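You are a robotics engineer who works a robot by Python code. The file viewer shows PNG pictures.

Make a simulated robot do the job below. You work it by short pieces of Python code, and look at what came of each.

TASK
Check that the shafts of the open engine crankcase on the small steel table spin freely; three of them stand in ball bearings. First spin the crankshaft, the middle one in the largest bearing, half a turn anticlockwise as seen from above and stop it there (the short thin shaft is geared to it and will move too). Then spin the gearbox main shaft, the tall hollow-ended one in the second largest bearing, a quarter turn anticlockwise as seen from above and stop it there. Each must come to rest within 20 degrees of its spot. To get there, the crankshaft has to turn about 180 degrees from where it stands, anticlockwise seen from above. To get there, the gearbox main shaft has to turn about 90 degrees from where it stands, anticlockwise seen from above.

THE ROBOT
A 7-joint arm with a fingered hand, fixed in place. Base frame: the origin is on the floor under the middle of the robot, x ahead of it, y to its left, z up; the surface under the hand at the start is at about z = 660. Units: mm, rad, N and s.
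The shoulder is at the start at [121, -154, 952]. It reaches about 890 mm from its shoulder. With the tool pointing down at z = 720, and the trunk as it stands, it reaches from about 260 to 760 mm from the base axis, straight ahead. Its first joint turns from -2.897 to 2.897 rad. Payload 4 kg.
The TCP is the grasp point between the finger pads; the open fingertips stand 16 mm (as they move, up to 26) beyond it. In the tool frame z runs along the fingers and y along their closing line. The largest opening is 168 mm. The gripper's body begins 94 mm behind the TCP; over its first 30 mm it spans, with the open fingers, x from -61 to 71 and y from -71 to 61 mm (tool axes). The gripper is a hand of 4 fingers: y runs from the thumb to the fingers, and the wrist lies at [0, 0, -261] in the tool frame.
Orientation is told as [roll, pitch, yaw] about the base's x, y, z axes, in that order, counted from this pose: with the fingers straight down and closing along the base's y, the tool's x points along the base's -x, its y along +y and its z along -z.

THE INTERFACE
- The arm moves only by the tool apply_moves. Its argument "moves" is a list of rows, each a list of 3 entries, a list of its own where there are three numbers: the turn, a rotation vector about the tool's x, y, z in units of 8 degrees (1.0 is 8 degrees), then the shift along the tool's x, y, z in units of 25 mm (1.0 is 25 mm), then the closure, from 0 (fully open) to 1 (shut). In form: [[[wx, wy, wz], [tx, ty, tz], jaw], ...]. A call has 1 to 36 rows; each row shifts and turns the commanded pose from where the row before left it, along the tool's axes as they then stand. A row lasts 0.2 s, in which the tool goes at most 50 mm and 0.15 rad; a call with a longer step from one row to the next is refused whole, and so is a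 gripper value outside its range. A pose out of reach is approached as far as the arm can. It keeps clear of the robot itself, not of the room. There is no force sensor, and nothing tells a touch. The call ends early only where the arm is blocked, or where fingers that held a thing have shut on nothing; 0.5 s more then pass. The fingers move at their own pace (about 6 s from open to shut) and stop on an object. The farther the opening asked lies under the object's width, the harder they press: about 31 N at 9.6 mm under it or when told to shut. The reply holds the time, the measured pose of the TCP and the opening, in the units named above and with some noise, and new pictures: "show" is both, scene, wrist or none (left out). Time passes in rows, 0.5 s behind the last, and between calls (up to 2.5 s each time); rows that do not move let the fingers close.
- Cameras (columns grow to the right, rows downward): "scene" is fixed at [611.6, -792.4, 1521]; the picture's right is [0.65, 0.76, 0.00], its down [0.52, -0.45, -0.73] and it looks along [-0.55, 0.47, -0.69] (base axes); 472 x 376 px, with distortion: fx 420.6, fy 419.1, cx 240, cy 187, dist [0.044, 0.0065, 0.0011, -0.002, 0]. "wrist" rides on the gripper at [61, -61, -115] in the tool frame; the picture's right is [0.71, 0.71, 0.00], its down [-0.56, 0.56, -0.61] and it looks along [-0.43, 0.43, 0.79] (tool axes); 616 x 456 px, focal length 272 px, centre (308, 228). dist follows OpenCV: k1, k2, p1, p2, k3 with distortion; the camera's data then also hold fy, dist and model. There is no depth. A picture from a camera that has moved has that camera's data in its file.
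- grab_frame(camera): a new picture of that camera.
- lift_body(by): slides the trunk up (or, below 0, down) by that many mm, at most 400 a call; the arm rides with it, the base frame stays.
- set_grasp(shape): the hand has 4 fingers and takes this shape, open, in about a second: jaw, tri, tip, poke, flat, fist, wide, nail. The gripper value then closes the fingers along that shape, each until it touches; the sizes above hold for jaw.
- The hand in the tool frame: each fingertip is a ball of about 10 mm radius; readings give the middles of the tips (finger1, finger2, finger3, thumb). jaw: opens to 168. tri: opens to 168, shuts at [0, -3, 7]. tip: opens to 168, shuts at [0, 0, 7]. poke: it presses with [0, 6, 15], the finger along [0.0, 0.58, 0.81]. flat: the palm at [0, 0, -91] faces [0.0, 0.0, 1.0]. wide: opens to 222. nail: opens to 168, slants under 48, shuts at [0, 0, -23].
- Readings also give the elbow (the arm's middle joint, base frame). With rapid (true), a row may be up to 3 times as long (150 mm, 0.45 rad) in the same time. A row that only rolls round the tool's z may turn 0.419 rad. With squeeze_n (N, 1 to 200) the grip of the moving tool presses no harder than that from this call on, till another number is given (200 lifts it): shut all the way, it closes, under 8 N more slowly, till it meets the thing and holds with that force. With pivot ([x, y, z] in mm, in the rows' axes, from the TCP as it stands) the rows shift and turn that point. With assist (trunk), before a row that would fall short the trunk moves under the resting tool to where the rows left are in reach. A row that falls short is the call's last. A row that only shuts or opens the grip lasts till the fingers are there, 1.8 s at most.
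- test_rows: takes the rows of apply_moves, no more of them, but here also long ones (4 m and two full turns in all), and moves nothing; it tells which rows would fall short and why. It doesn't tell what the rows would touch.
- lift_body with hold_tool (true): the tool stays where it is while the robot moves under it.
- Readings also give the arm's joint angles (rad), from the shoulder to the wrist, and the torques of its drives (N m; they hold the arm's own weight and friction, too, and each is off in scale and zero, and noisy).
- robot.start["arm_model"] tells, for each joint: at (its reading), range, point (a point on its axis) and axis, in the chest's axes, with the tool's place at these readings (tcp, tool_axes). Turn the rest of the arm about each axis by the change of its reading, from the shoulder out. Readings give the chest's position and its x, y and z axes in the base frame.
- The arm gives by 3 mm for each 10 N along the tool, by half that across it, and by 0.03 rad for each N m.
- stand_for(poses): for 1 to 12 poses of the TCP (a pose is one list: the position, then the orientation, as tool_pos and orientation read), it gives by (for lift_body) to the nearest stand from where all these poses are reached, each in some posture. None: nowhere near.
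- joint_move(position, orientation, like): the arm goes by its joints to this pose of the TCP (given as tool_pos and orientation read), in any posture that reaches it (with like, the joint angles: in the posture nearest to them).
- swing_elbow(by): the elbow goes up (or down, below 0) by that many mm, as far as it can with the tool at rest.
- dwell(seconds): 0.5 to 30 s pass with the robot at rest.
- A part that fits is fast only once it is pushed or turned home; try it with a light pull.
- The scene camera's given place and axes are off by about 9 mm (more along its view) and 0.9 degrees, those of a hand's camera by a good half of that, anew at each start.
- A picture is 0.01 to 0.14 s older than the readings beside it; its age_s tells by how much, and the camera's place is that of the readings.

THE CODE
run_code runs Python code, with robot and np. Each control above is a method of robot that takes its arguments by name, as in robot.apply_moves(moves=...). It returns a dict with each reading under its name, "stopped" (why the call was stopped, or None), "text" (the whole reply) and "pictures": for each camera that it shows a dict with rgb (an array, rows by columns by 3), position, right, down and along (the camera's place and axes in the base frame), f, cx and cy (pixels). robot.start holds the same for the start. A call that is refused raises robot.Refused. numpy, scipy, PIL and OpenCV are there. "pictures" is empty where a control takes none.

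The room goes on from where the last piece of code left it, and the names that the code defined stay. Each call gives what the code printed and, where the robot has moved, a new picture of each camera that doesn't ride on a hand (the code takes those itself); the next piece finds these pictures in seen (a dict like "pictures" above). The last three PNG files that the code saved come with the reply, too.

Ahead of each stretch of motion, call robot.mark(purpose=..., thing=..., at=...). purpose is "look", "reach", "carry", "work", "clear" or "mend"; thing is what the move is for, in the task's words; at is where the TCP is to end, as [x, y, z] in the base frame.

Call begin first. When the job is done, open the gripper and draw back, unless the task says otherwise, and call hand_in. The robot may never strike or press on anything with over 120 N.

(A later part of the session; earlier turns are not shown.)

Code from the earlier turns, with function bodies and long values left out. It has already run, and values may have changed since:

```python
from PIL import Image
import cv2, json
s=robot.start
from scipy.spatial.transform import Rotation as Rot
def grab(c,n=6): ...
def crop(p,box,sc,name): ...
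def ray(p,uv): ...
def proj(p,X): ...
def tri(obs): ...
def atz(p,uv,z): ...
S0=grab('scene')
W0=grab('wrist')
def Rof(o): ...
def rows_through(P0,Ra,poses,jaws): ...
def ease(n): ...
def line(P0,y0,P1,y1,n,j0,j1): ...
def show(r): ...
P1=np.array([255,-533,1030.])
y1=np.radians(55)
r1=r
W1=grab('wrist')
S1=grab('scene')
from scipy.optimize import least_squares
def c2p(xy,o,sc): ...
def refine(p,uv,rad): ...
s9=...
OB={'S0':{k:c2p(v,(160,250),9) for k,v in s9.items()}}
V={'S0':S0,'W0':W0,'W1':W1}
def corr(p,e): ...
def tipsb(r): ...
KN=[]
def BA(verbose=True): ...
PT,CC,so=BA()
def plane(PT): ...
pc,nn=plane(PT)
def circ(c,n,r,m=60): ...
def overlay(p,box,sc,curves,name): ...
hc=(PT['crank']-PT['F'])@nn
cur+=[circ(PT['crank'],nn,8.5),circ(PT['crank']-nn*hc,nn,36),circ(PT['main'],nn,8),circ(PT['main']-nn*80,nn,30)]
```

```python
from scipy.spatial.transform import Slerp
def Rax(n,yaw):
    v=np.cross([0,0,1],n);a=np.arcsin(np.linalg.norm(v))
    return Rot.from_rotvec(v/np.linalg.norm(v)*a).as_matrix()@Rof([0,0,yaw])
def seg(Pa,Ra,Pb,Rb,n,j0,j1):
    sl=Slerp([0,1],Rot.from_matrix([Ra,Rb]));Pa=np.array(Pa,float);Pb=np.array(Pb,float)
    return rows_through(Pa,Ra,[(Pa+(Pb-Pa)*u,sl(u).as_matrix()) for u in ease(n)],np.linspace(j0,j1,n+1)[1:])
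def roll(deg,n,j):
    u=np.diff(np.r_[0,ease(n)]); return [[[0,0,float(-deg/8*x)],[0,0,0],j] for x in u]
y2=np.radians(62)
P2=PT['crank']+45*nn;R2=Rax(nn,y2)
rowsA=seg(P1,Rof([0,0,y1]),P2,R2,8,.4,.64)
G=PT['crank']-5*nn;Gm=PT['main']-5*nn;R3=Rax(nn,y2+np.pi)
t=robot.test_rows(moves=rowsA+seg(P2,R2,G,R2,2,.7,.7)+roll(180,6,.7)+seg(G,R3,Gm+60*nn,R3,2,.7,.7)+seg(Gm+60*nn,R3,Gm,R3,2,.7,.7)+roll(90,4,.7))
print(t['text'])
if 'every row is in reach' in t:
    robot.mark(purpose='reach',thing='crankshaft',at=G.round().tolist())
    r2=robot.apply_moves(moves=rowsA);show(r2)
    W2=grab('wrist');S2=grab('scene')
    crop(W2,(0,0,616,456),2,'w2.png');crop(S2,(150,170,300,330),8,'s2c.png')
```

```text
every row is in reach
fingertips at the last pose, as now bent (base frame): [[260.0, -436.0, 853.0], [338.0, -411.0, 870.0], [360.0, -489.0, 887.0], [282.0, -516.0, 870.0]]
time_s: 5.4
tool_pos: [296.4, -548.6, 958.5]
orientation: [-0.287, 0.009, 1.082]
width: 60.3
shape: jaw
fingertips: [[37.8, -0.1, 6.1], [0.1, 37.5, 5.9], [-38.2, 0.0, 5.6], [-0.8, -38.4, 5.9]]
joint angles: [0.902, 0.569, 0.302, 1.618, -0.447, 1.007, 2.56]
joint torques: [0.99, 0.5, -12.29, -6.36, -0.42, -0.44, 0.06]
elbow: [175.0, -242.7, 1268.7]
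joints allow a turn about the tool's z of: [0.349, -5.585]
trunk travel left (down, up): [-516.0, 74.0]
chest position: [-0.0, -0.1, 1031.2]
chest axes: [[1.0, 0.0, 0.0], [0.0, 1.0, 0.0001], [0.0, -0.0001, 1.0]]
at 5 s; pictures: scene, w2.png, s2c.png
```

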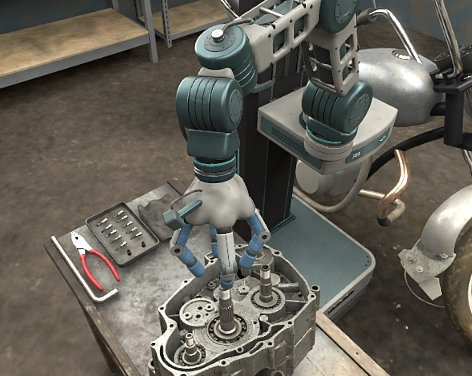

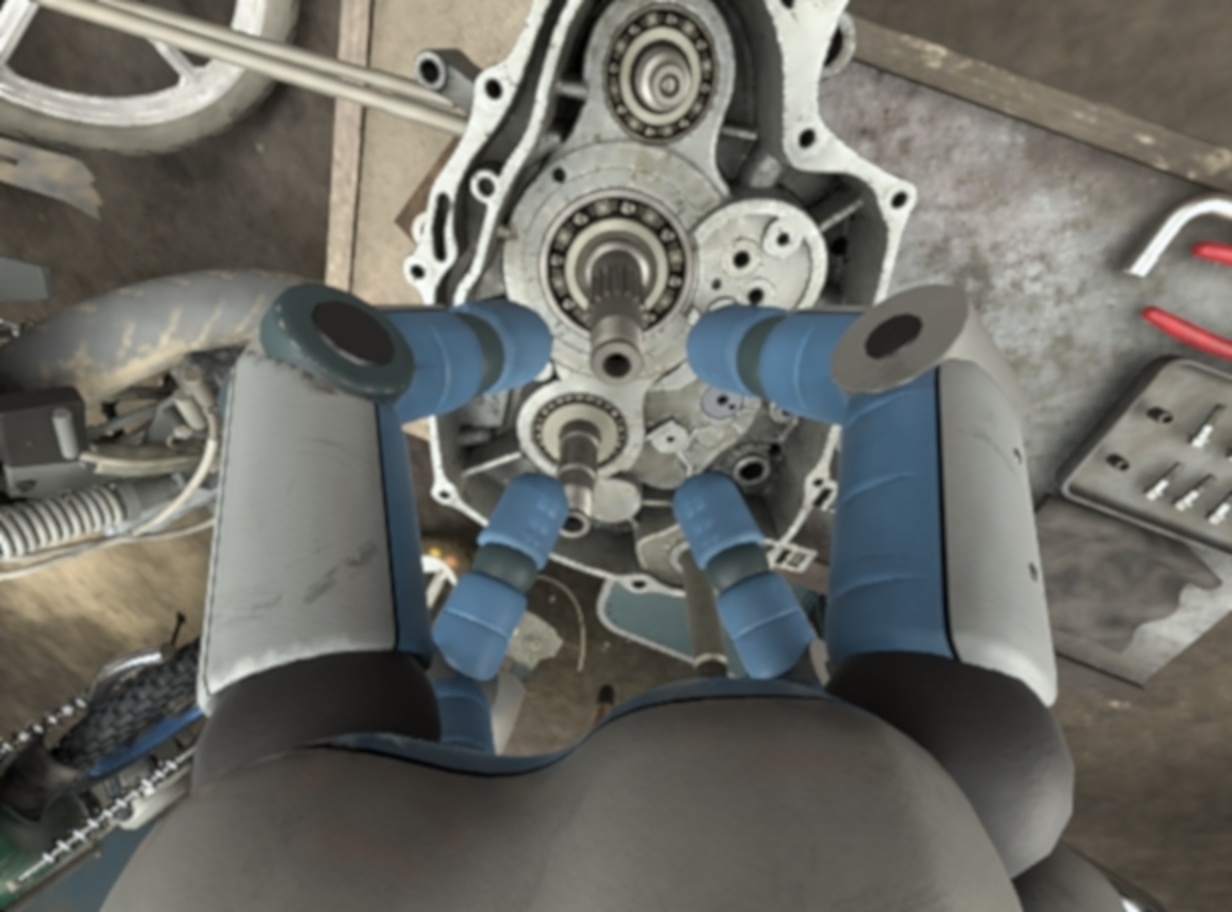

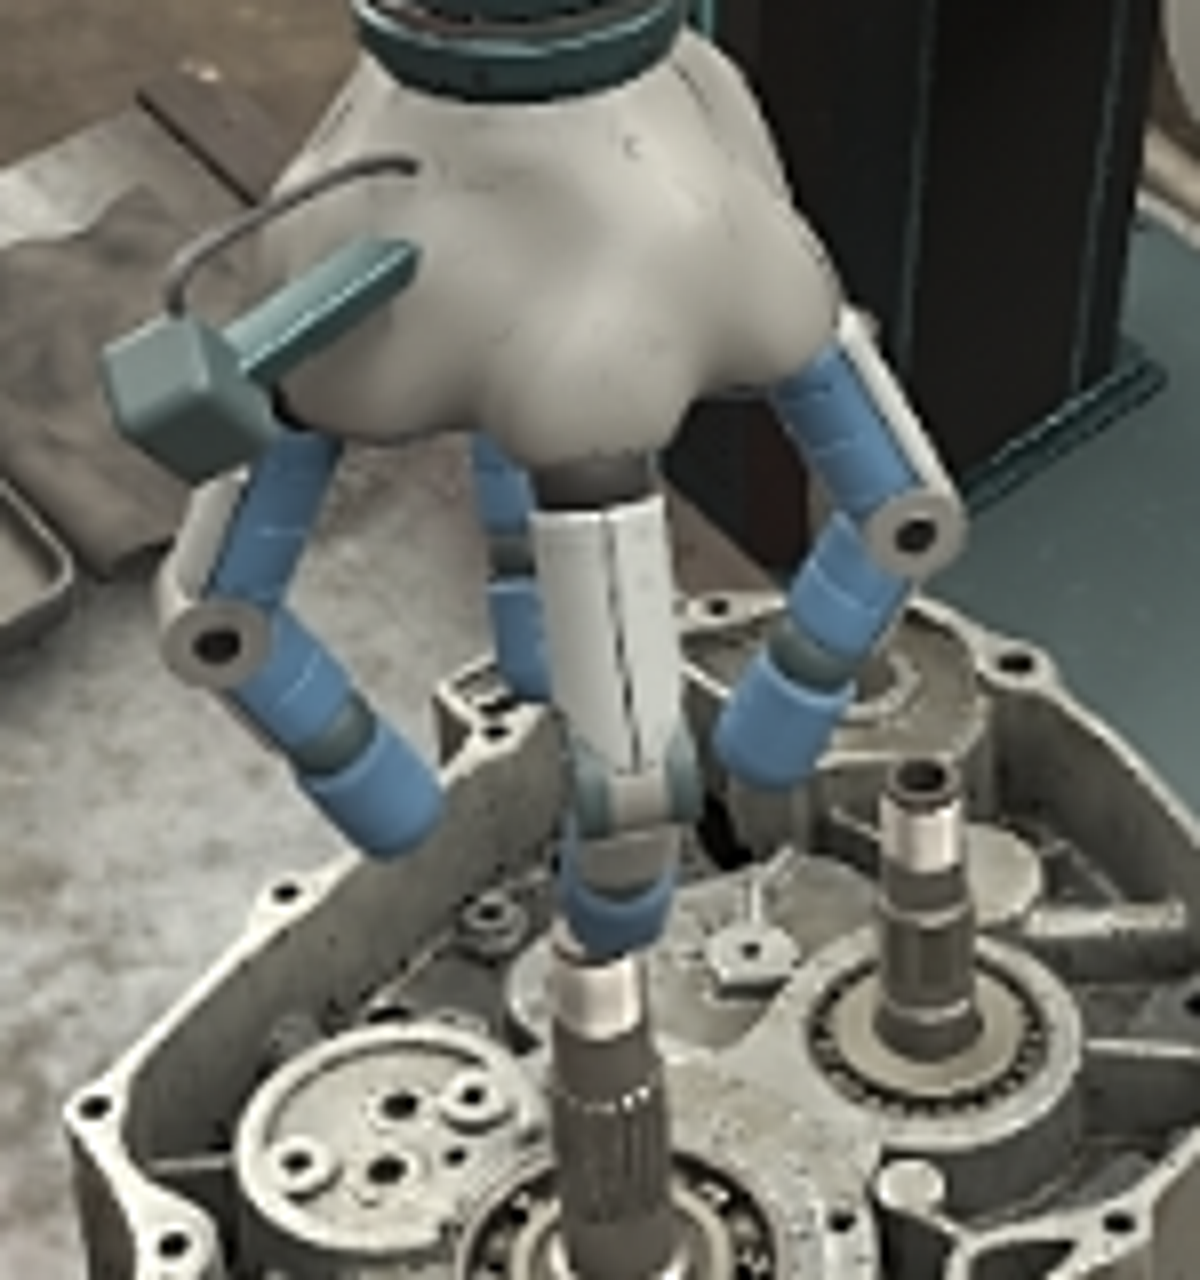

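```python
V['W2']=W2;V['S1']=S1;V['S2']=S2
OB['W2']={k:c2p(v,(0,0),2) for k,v in dict(crank=(619,365),main=(575,523),A=(783,239),B=(741,259),E=(717,284),G=(559,175),hex=(670,439),big=(751,469),r1=(899,199),r3=(818,483),r4=(416,271),r5=(485,186),r6=(493,88),r7=(807,138),r8=(640,583),r10=(444,494)).items()}
for v in OB:
    for k in OB[v]:
        if k in('kick',): continue
        rad=3.0 if v[0]=='S' else 4.5
        if k in('crank','main','big','r5','kh'): rad+=1.5
        if k in('r9','r3','hex','E') and v!='W1': rad=2.5
        u=refine(V[v],OB[v][k],rad)
        if np.linalg.norm(u-OB[v][k])<1.0: OB[v][k]=u
        else: print('skip',v,k,u-OB[v][k])
PT,CC,so=BA();pc,nn=plane(PT)
def sph(p,X,r):
    d=X-p['position'];d/=np.linalg.norm(d);return circ(X,d,r)
def symtips(r):
    T=np.array(r['fingertips']);rr=np.linalg.norm(T[:,:2],axis=1).mean();z=T[:,2].mean()
    return np.array([[rr,0,z],[0,rr,z],[-rr,0,z],[0,-rr,z]])
def tipsb(r): return np.array(r['tool_pos'])+symtips(r)@Rof(r['orientation']).T
overlay(CC['W2'],(220,120,400,300),7,[sph(CC['W2'],X,10) for X in tipsb(r2)],'o1.png')
overlay(CC['S2'],(170,230,280,310),11,[sph(CC['S2'],X,10) for X in tipsb(r2)],'o2.png')
overlay(CC['W1'],(170,100,450,320),5,[sph(CC['W1'],X,10) for X in tipsb(r1)],'o3.png')
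```

```text
skip S0 crank [0.35 0.99]
skip S0 short [ 0.86 -2.92]
skip S0 r3 [ 0.56 -2.18]
skip S0 r5 [-2.23  2.81]
skip W1 crank [ 0.   -1.35]
skip W1 r3 [1.93 1.95]
skip W1 r9 [3.64 2.45]
skip W0 crank [-0.94  2.8 ]
skip W0 short [-8.28  0.74]
skip W0 G [1.36 8.61]
skip W0 r4 [-9.52  0.43]
skip W0 r5 [-8.25 -4.71]
skip W0 r6 [ 5.22 -3.08]
skip W2 crank [-1.08 -1.51]
skip W2 main [-1.02  0.46]
skip W2 big [0.2  1.13]
cost 19.969171291037462 176 scene [3.51 7.69 6.05] [-0.6   0.19 -0.92] wrist [-1.58 -2.32 -7.67] [2.08 1.87 2.88] [-0.15  0.02  0.04]
A [ 266.15 -607.15  819.73] [1.9  2.29 2.94]
B [ 280.01 -593.02  818.25] [1.84 2.24 2.97]
C [ 266.52 -579.5   813.2 ] [1.85 2.22 3.32]
D [ 276.74 -566.61  816.54] [1.8  2.18 3.31]
E [ 286.35 -578.36  816.64] [1.8  2.2  3.25]
F [ 357.17 -525.77  824.93] [1.63 2.06 3.19]
G [ 367.63 -600.8   838.89] [1.82 2.28 3.04]
big [ 218.38 -470.22  764.77] [1.71 2.23 3.96]
crank [ 310.1  -556.53  915.  ] [1.65 2.02 2.83]
hex [ 276.56 -482.08  791.55] [1.58 2.04 3.52]
kh [ 238.67 -430.55  791.9 ] [1.52 1.75 3.28]
kick [ 204.52 -393.37  896.08] [1.63 2.2  3.79]
main [ 309.21 -460.6   877.93] [1.46 1.93 3.33]
r1 [ 229.84 -636.25  827.37] [2.03 2.38 2.88]
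r10 [ 389.92 -416.58  838.44] [1.41 1.85 3.26]
r2 [ 200.85 -565.9   809.52] [2.   2.24 3.65]
r3 [ 188.35 -493.61  798.59] [1.91 2.27 4.  ]
r4 [ 412.86 -545.5   861.79] [1.67 2.1  2.97]
r5 [ 389.07 -588.8   862.22] [1.76 2.23 2.94]
r6 [ 390.79 -622.37  866.56] [1.87 2.37 2.91]
r7 [ 275.71 -643.8   840.21] [1.98 2.41 2.88]
r8 [ 258.44 -374.94  798.45] [1.36 1.58 3.33]
r9 [ 187.15 -416.7   785.16] [1.57 1.74 3.35]
short [ 326.52 -640.84  878.46] [1.94 2.37 2.84]
normal [-0.2471, 0.1327, 0.9598] tilt 16.29151426484291 res [-0.02  0.22 -0.64  1.55 -0.16  0.39 -0.33 -0.03 -0.15 -0.83]
crank 74.84409489177592
main 52.21774624138755
short 24.52759747069778
kick 104.43824852341666
F -19.155150618453398
A -12.45643575260175
at 5 s; pictures: o1.png, o2.png, o3.png
```

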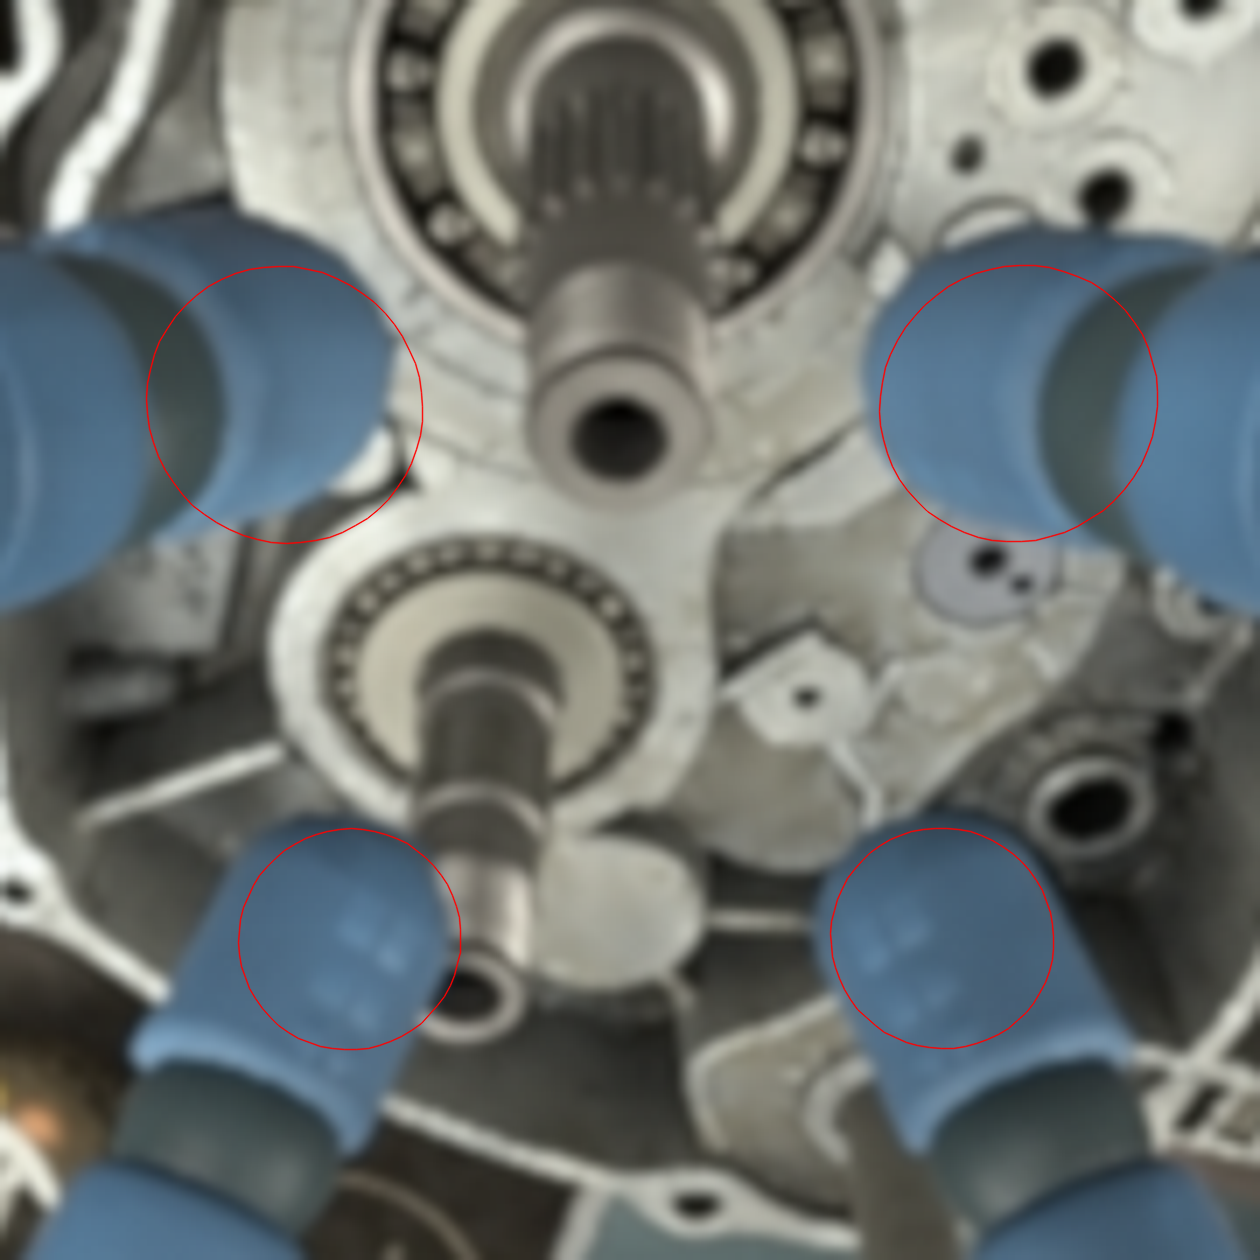

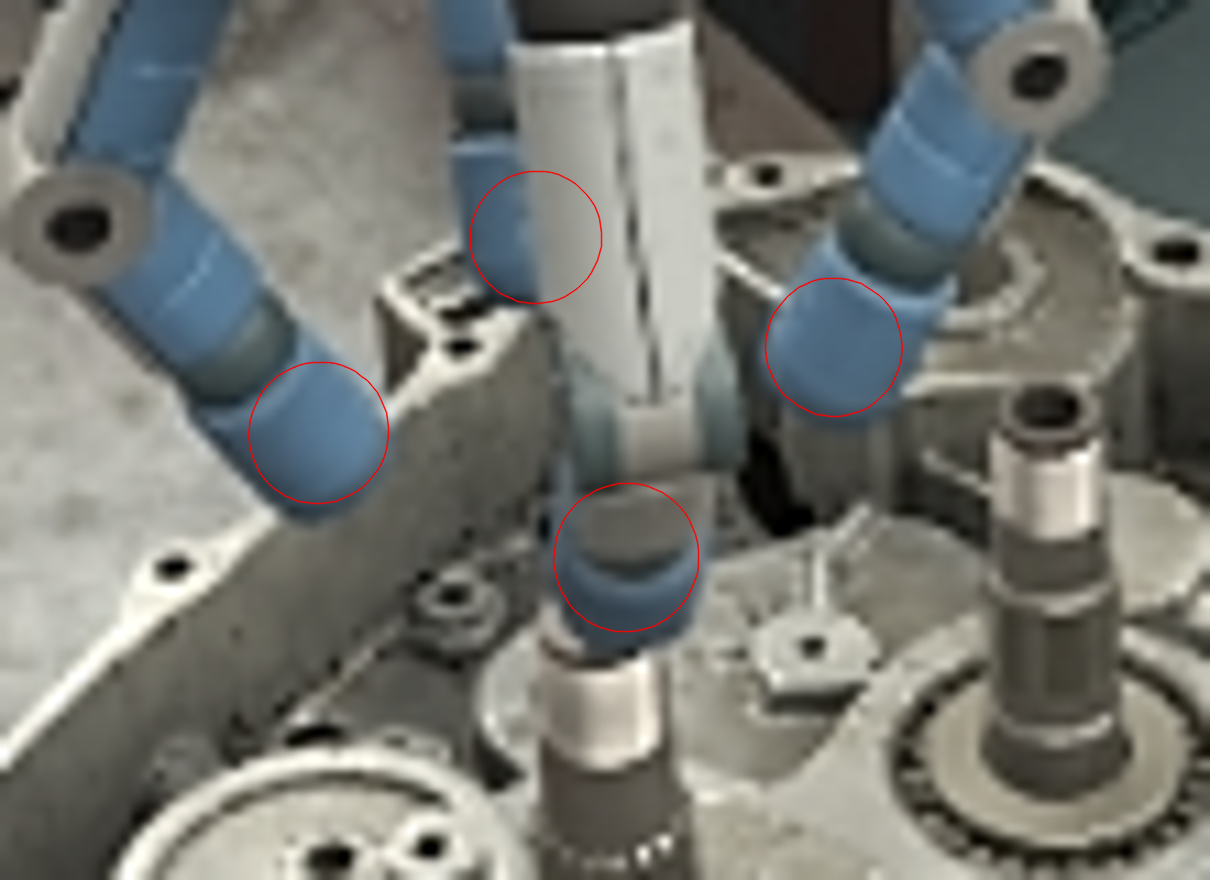

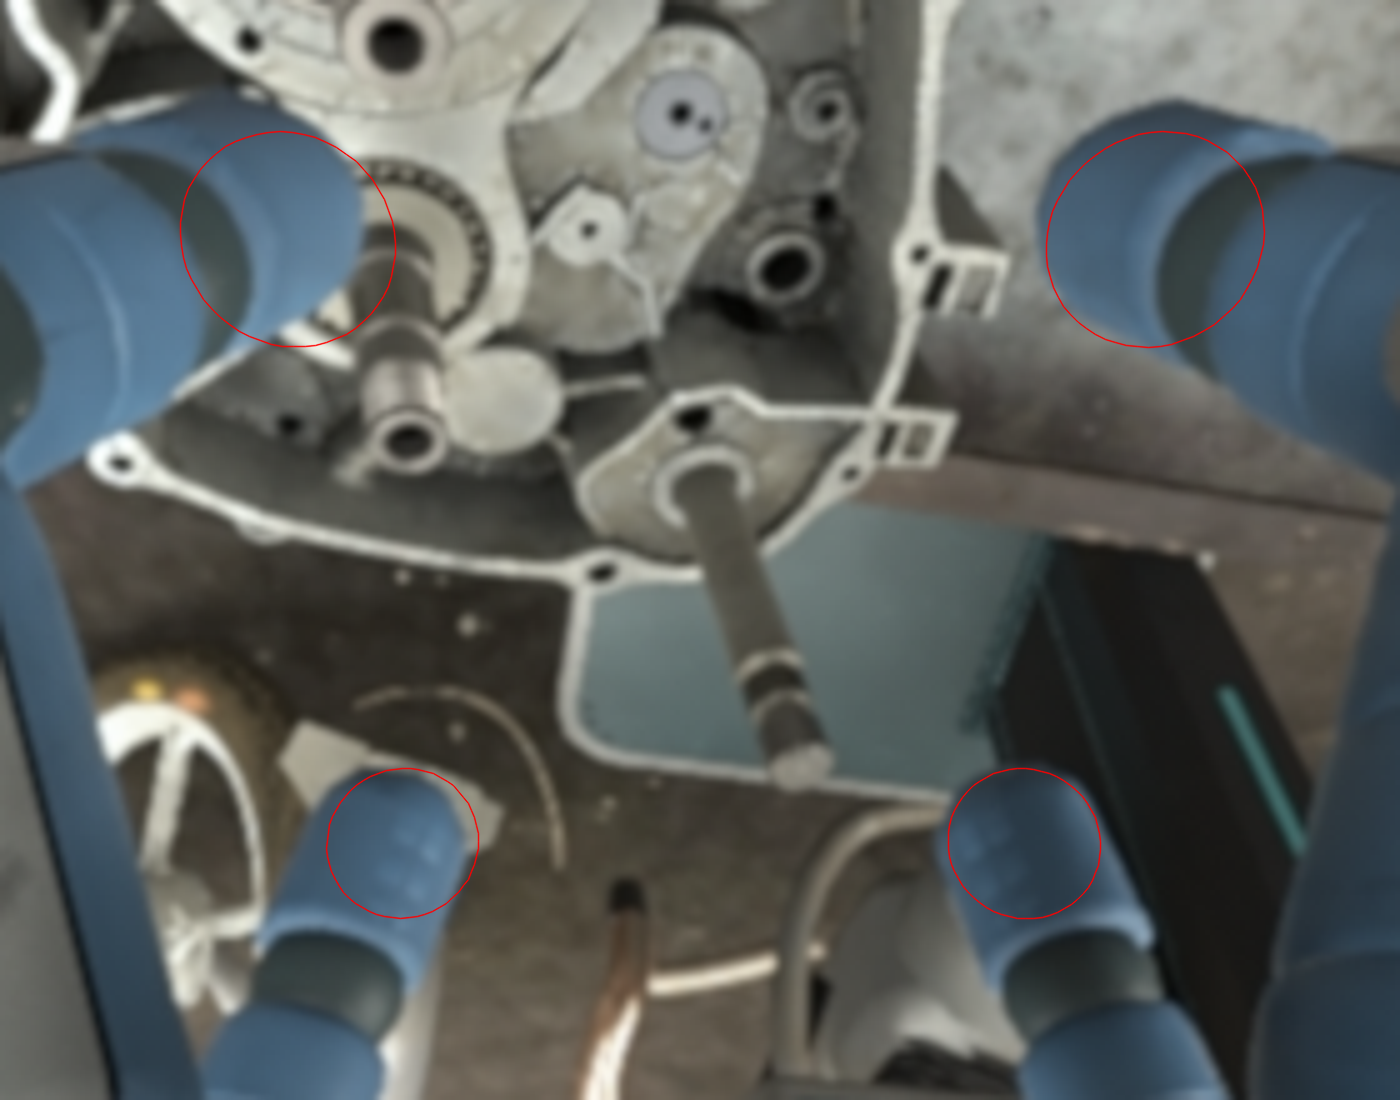

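```python
KN.clear()
for v,r,sc,sh in [('W2',r2,7,[(-15,-18),(-12,-10),(-12,-8),(-25,-28)]),('W1',r1,5,[(-8,-14),(-10,-2),(-12,2),(-28,-22)])]:
    for X,d in zip(tipsb(r),sh): KN.append((v,X,proj(CC[v],X)[0]+np.array(d)/sc,1.0))
for X,d in zip(tipsb(r2),[(0,10),(0,4),(0,8),(3,14)]): KN.append(('S2',X,proj(CC['S2'],X)[0]+np.array(d)/11,.6))
OB['W2']['crank']=c2p((619,439),(220,120),7);OB['W2']['main']=c2p((465,996),(220,120),7)
OB['S0']['main']=c2p((947,155),(160,250),9);OB['W1']['main']=c2p((607,940),(130,0),5)
OB['W2']['r3']=c2p((818,483),(0,0),2)
PT,CC,so=BA();pc,nn=plane(PT)
print('crank in tool frame (commanded)',R2.T@(PT['crank']-P2),'measured',Rof(r2['orientation']).T@(PT['crank']-r2['tool_pos']))
hc=(PT['crank']-PT['F'])@nn
cur=[circ(PT['crank']-nn*h,nn,r) for h,r in((0,9),(20,9),(38,11),(hc,36))]+[circ(PT['main']-nn*h,nn,r) for h,r in((0,8),(20,8),(38,10),(80,28))]
overlay(CC['W2'],(240,80,380,280),7,cur,'o1.png');overlay(CC['S0'],(190,250,300,360),10,cur,'o2.png')
```

```text
cost 19.130503261512096 200 scene [3.42 4.87 9.82] [-0.79  0.21 -0.83] wrist [ 0.21 -0.92 -5.53] [0.5  0.61 0.68] [ 0.04 -0.08  0.04]
A [ 264.74 -606.06  819.32] [0.51 0.59 1.01]
B [ 278.58 -591.97  817.79] [0.5  0.58 1.01]
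C [ 265.13 -578.45  812.63] [0.57 0.67 1.69]
D [ 275.34 -565.59  815.94] [0.54 0.67 1.63]
E [ 284.91 -577.36  816.11] [0.49 0.62 1.56]
F [ 355.66 -524.88  824.33] [0.53 0.65 1.36]
G [ 365.95 -599.76  838.37] [0.58 0.51 1.2 ]
big [ 217.32 -469.48  763.81] [0.83 1.31 2.66]
crank [ 308.71 -555.21  914.37] [0.3 0.4 0.8]
hex [ 275.3  -481.3   790.65] [0.53 0.96 1.88]
kh [ 237.57 -429.81  790.9 ] [0.58 0.75 1.08]
kick [ 203.25 -392.26  894.57] [0.83 1.57 1.96]
main [ 307.95 -461.44  880.35] [0.4  0.84 1.33]
r1 [ 228.53 -635.01  827.05] [0.57 0.62 0.99]
r10 [ 388.43 -415.82  837.36] [0.61 0.9  1.33]
r2 [ 199.62 -564.82  808.83] [0.84 0.83 2.27]
r3 [ 187.34 -492.62  797.66] [1.02 1.26 2.75]
r4 [ 411.14 -544.52  861.08] [0.56 0.5  0.98]
r5 [ 387.32 -587.73  861.64] [0.53 0.47 1.  ]
r6 [ 388.92 -621.23  866.06] [0.57 0.5  1.02]
r7 [ 274.21 -642.54  839.93] [0.54 0.57 1.03]
r8 [ 257.32 -374.32  797.21] [0.57 0.78 1.12]
r9 [ 186.2  -415.96  784.09] [0.62 0.82 1.1 ]
short [ 324.86 -639.53  878.11] [0.64 0.54 1.  ]
normal [-0.2476, 0.1365, 0.9592] tilt 16.419818392298605 res [ 0.04  0.26 -0.7   1.47 -0.18  0.36 -0.37  0.05 -0.14 -0.8 ]
crank 74.83688337070025
main 55.18468794685845
short 24.552843824487194
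kick 104.19007520955502
F -19.010869212622705
A -12.387108754116955
crank in tool frame (commanded) [ 0.39 -1.   46.06] measured [-0.34 -0.9  46.28]
at 5 s; pictures: o1.png, o2.png
```

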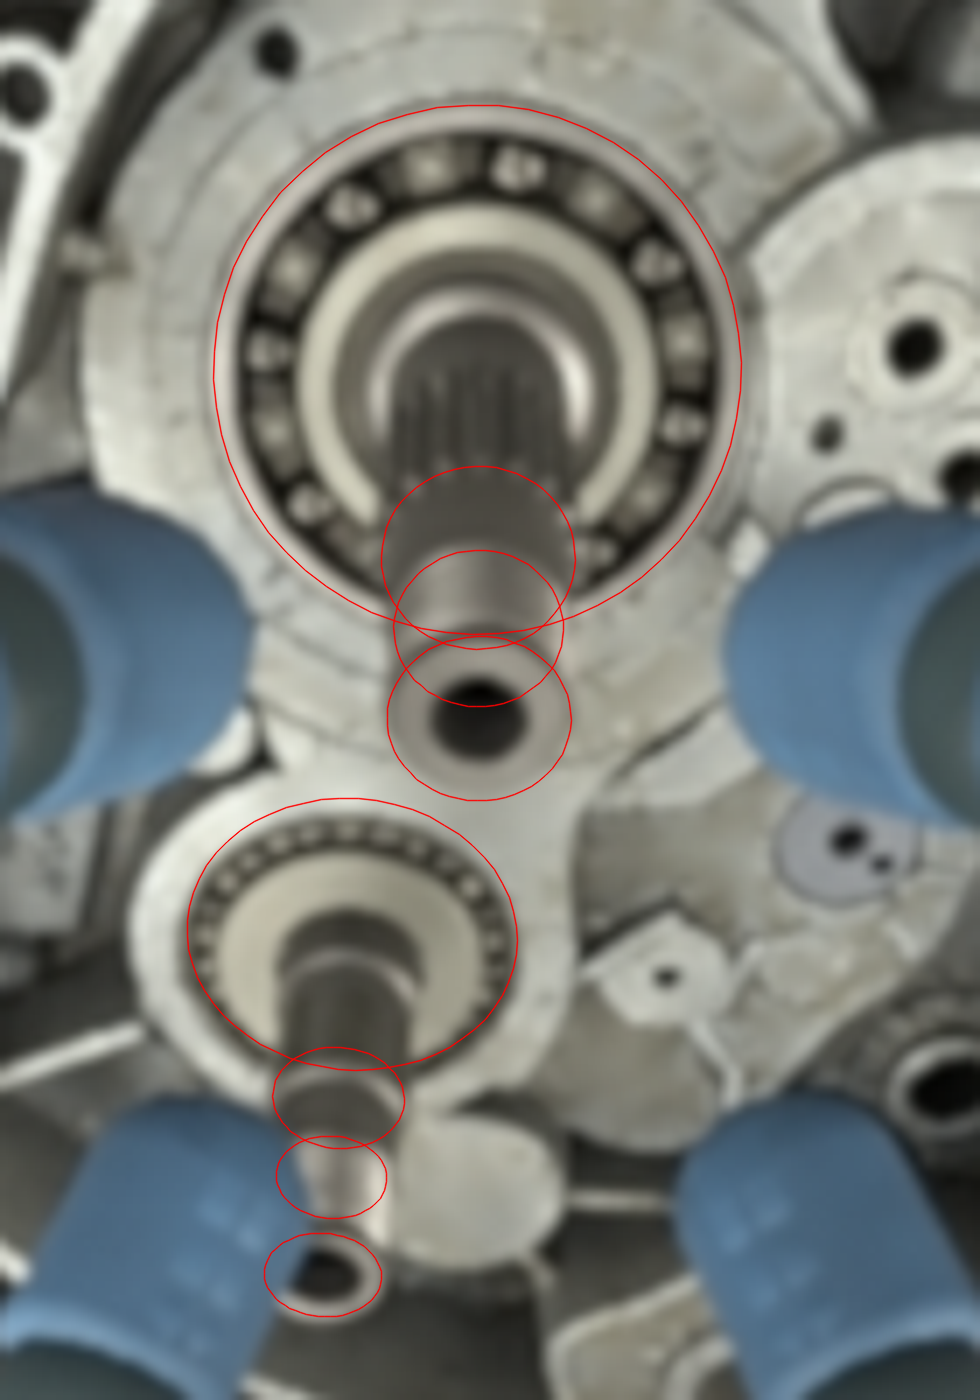

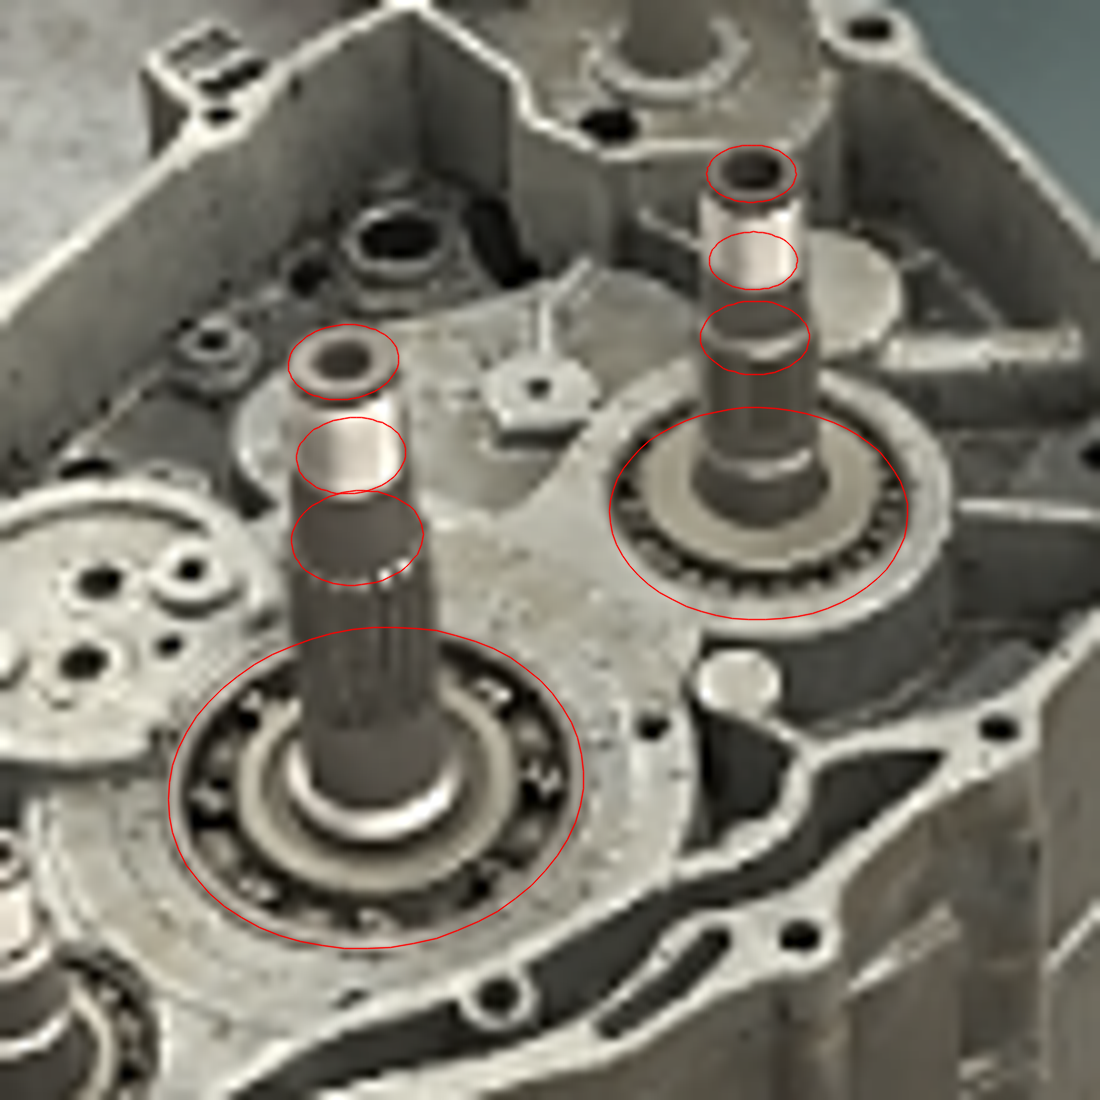

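```python
W2h=grab('wrist',24);S2h=grab('scene',24)
nn=np.array([-0.2468,0.1376,0.9592]);nn/=np.linalg.norm(nn)
G=PT['crank']-7*nn;RG=Rax(nn,y2)
robot.mark(purpose='reach',thing='crankshaft',at=G.round(1).tolist())
rows=seg(P2,R2,G,RG,6,.64,.8)+[[[0,0,0],[0,0,0],1.0]]
r3=robot.apply_moves(moves=rows,squeeze_n=18);show(r3)
W3=grab('wrist',16);S3=grab('scene',16)
print(G)
crop(W3,(200,20,420,300),5,'w3.png');crop(S3,(160,230,300,376),8,'s3c.png')
```

```text
time_s: 7.8
tool_pos: [310.4, -556.9, 907.2]
orientation: [-0.287, 0.007, 1.082]
width: 31.7
shape: jaw
fingertips: [[15.8, -0.1, 3.3], [0.0, 16.3, 2.5], [-18.5, -0.2, 2.9], [-0.5, -19.8, 3.3]]
joint angles: [0.869, 0.567, 0.4, 1.662, -0.358, 0.873, 2.491]
joint torques: [0.8, 0.04, -13.96, -7.17, -0.45, -0.96, 0.0]
elbow: [184.5, -259.1, 1258.2]
joints allow a turn about the tool's z of: [0.524, -5.585]
trunk travel left (down, up): [-516.0, 74.0]
chest position: [-0.0, -0.0, 1031.1]
chest axes: [[1.0, 0.0, 0.0], [0.0, 1.0, 0.0001], [0.0, -0.0001, 1.0]]
[ 310.43 -556.17  907.65]
at 8 s; pictures: scene, w3.png, s3c.png
```

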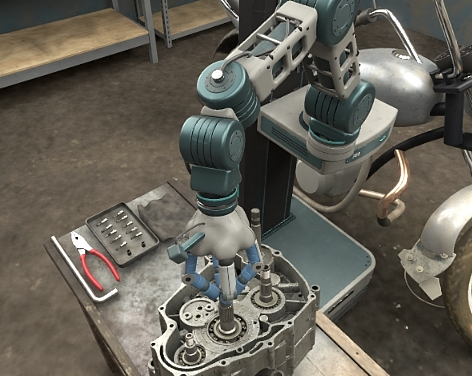

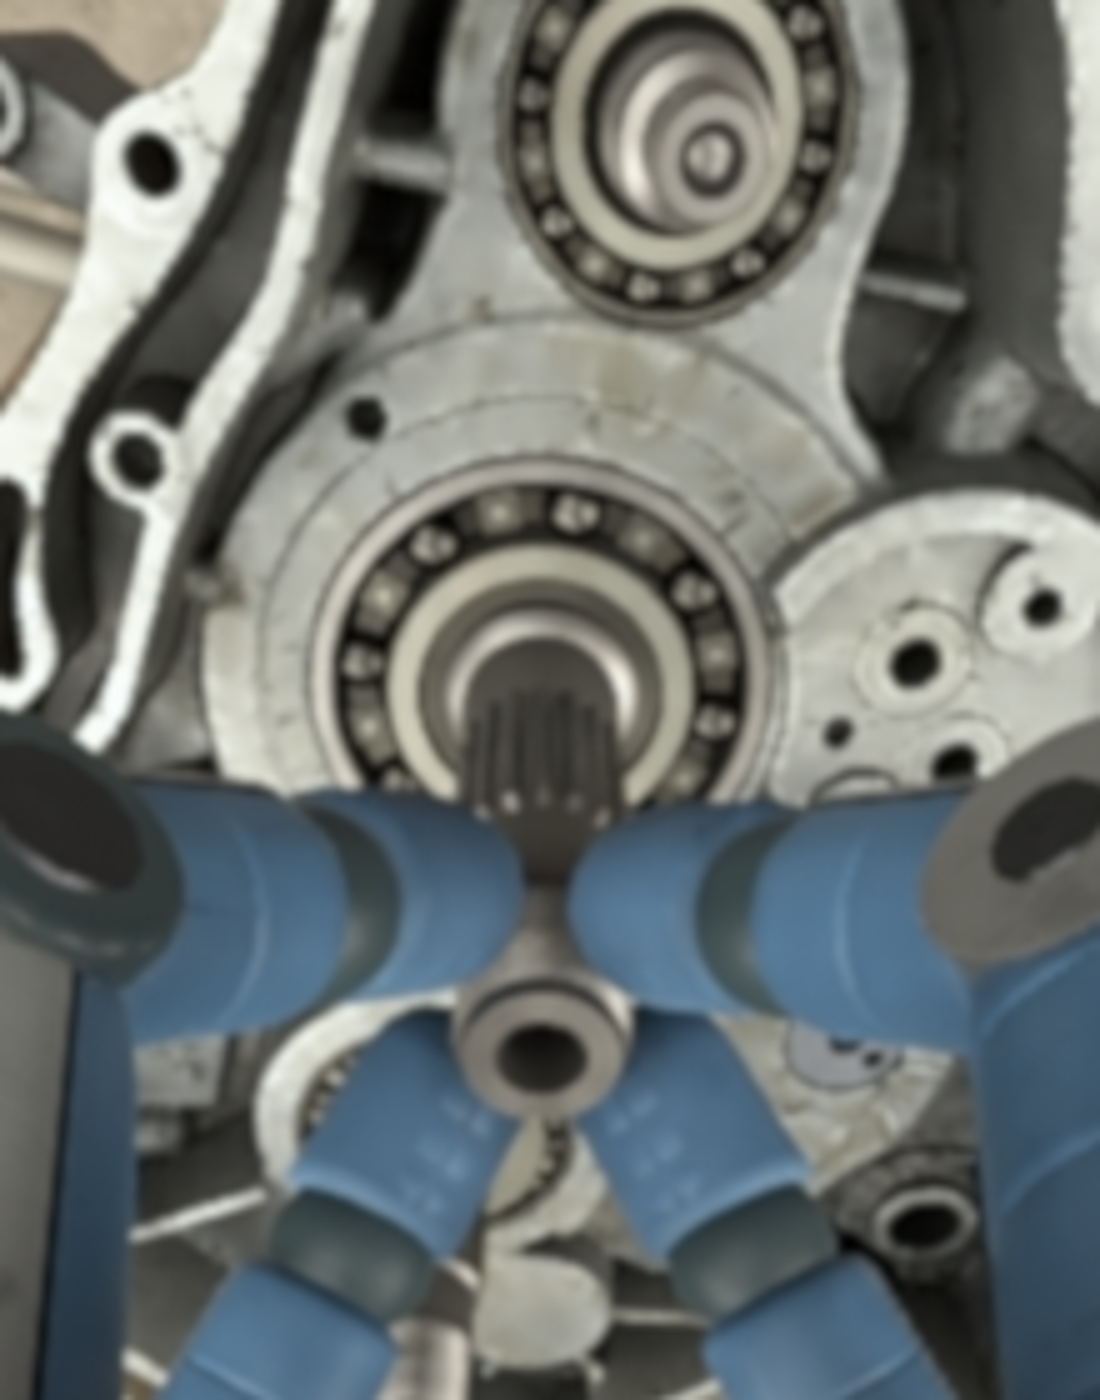

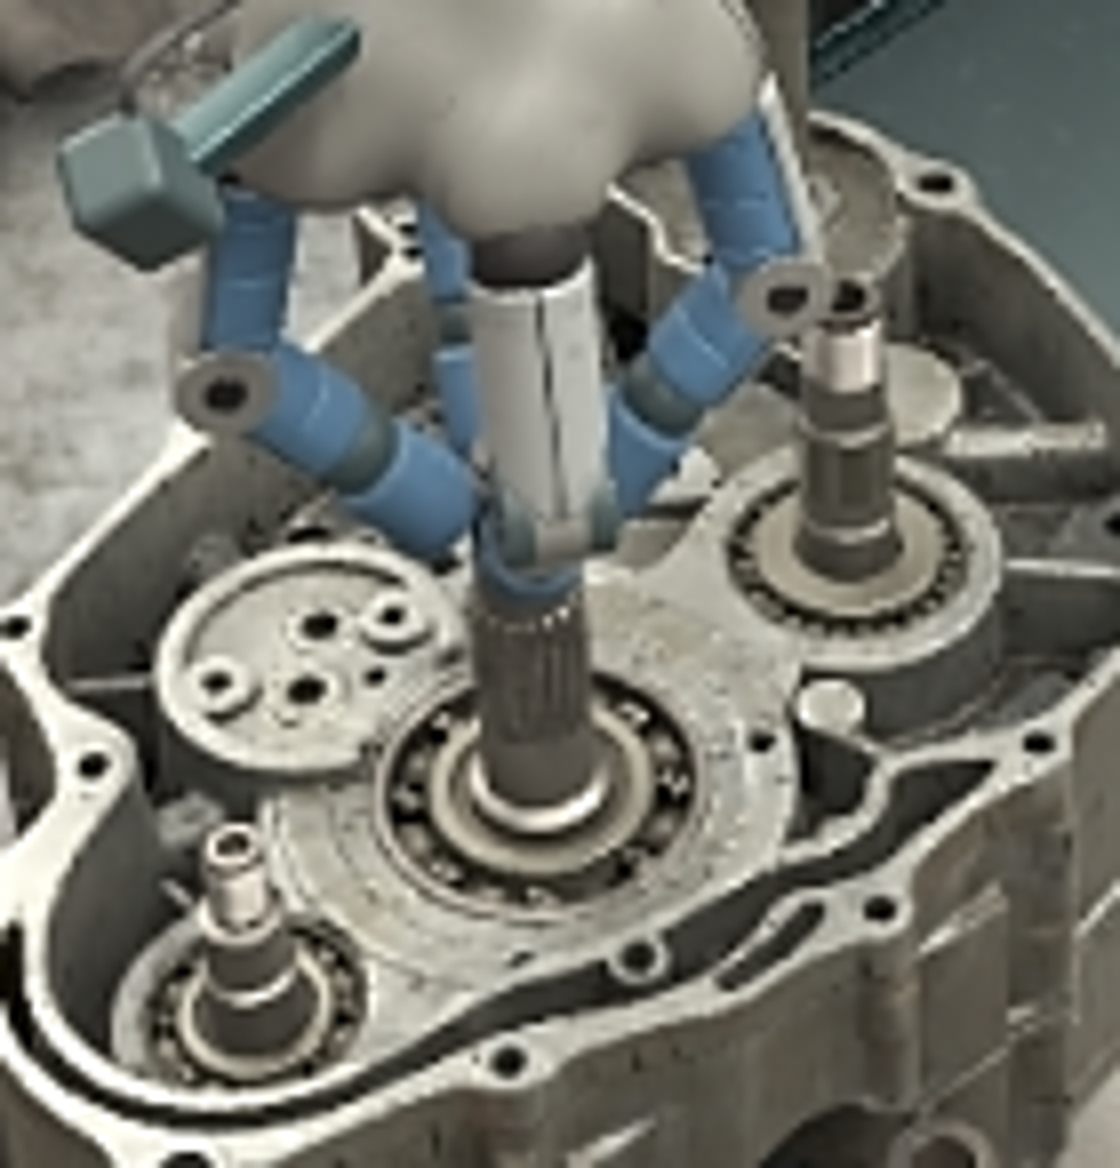

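```python
piv=np.array([-0.8,-0.9,0])
Pc,Rc=G.copy(),RG.copy()   # commanded pose
def after_roll(P,R,deg,piv):
    Rn=R@Rot.from_rotvec([0,0,-np.radians(deg)]).as_matrix(); return P+R@piv-Rn@piv,Rn
robot.mark(purpose='work',thing='crankshaft',at=after_roll(Pc,Rc,180,piv)[0].round(1).tolist())
r4=robot.apply_moves(moves=roll(62,9,1.0),pivot=piv.tolist());show(r4)
Pc,Rc=after_roll(Pc,Rc,62,piv);print(Pc)
W4=grab('wrist',16);S4=grab('scene',16)
crop(W4,(200,20,420,300),5,'w4.png');crop(S4,(160,230,300,376),8,'s4c.png')
print(np.degrees(Rot.from_matrix(Rof(r3['orientation']).T@Rof(r4['orientation'])).as_rotvec()))
```

```text
time_s: 10.0
tool_pos: [312.4, -557.7, 908.6]
orientation: [-0.132, 0.254, 2.146]
width: 31.3
shape: jaw
fingertips: [[15.8, -0.1, 3.3], [0.0, 16.3, 2.5], [-18.5, -0.2, 2.9], [-0.3, -17.4, 4.3]]
joint angles: [0.929, 0.485, 0.389, 1.676, -0.351, 0.867, 1.428]
joint torques: [0.74, 0.13, -12.99, -7.17, -0.53, -0.7, 0.01]
elbow: [180.9, -263.2, 1258.5]
joints allow a turn about the tool's z of: [1.571, -4.538]
trunk travel left (down, up): [-516.0, 74.0]
chest position: [-0.0, -0.0, 1031.2]
chest axes: [[1.0, 0.0, 0.0], [0.0, 1.0, 0.0001], [0.0, -0.0001, 1.0]]
[ 311.26 -557.03  907.99]
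[ -0.05  -0.09 -61.86]
at 10 s; pictures: scene, w4.png, s4c.png
```

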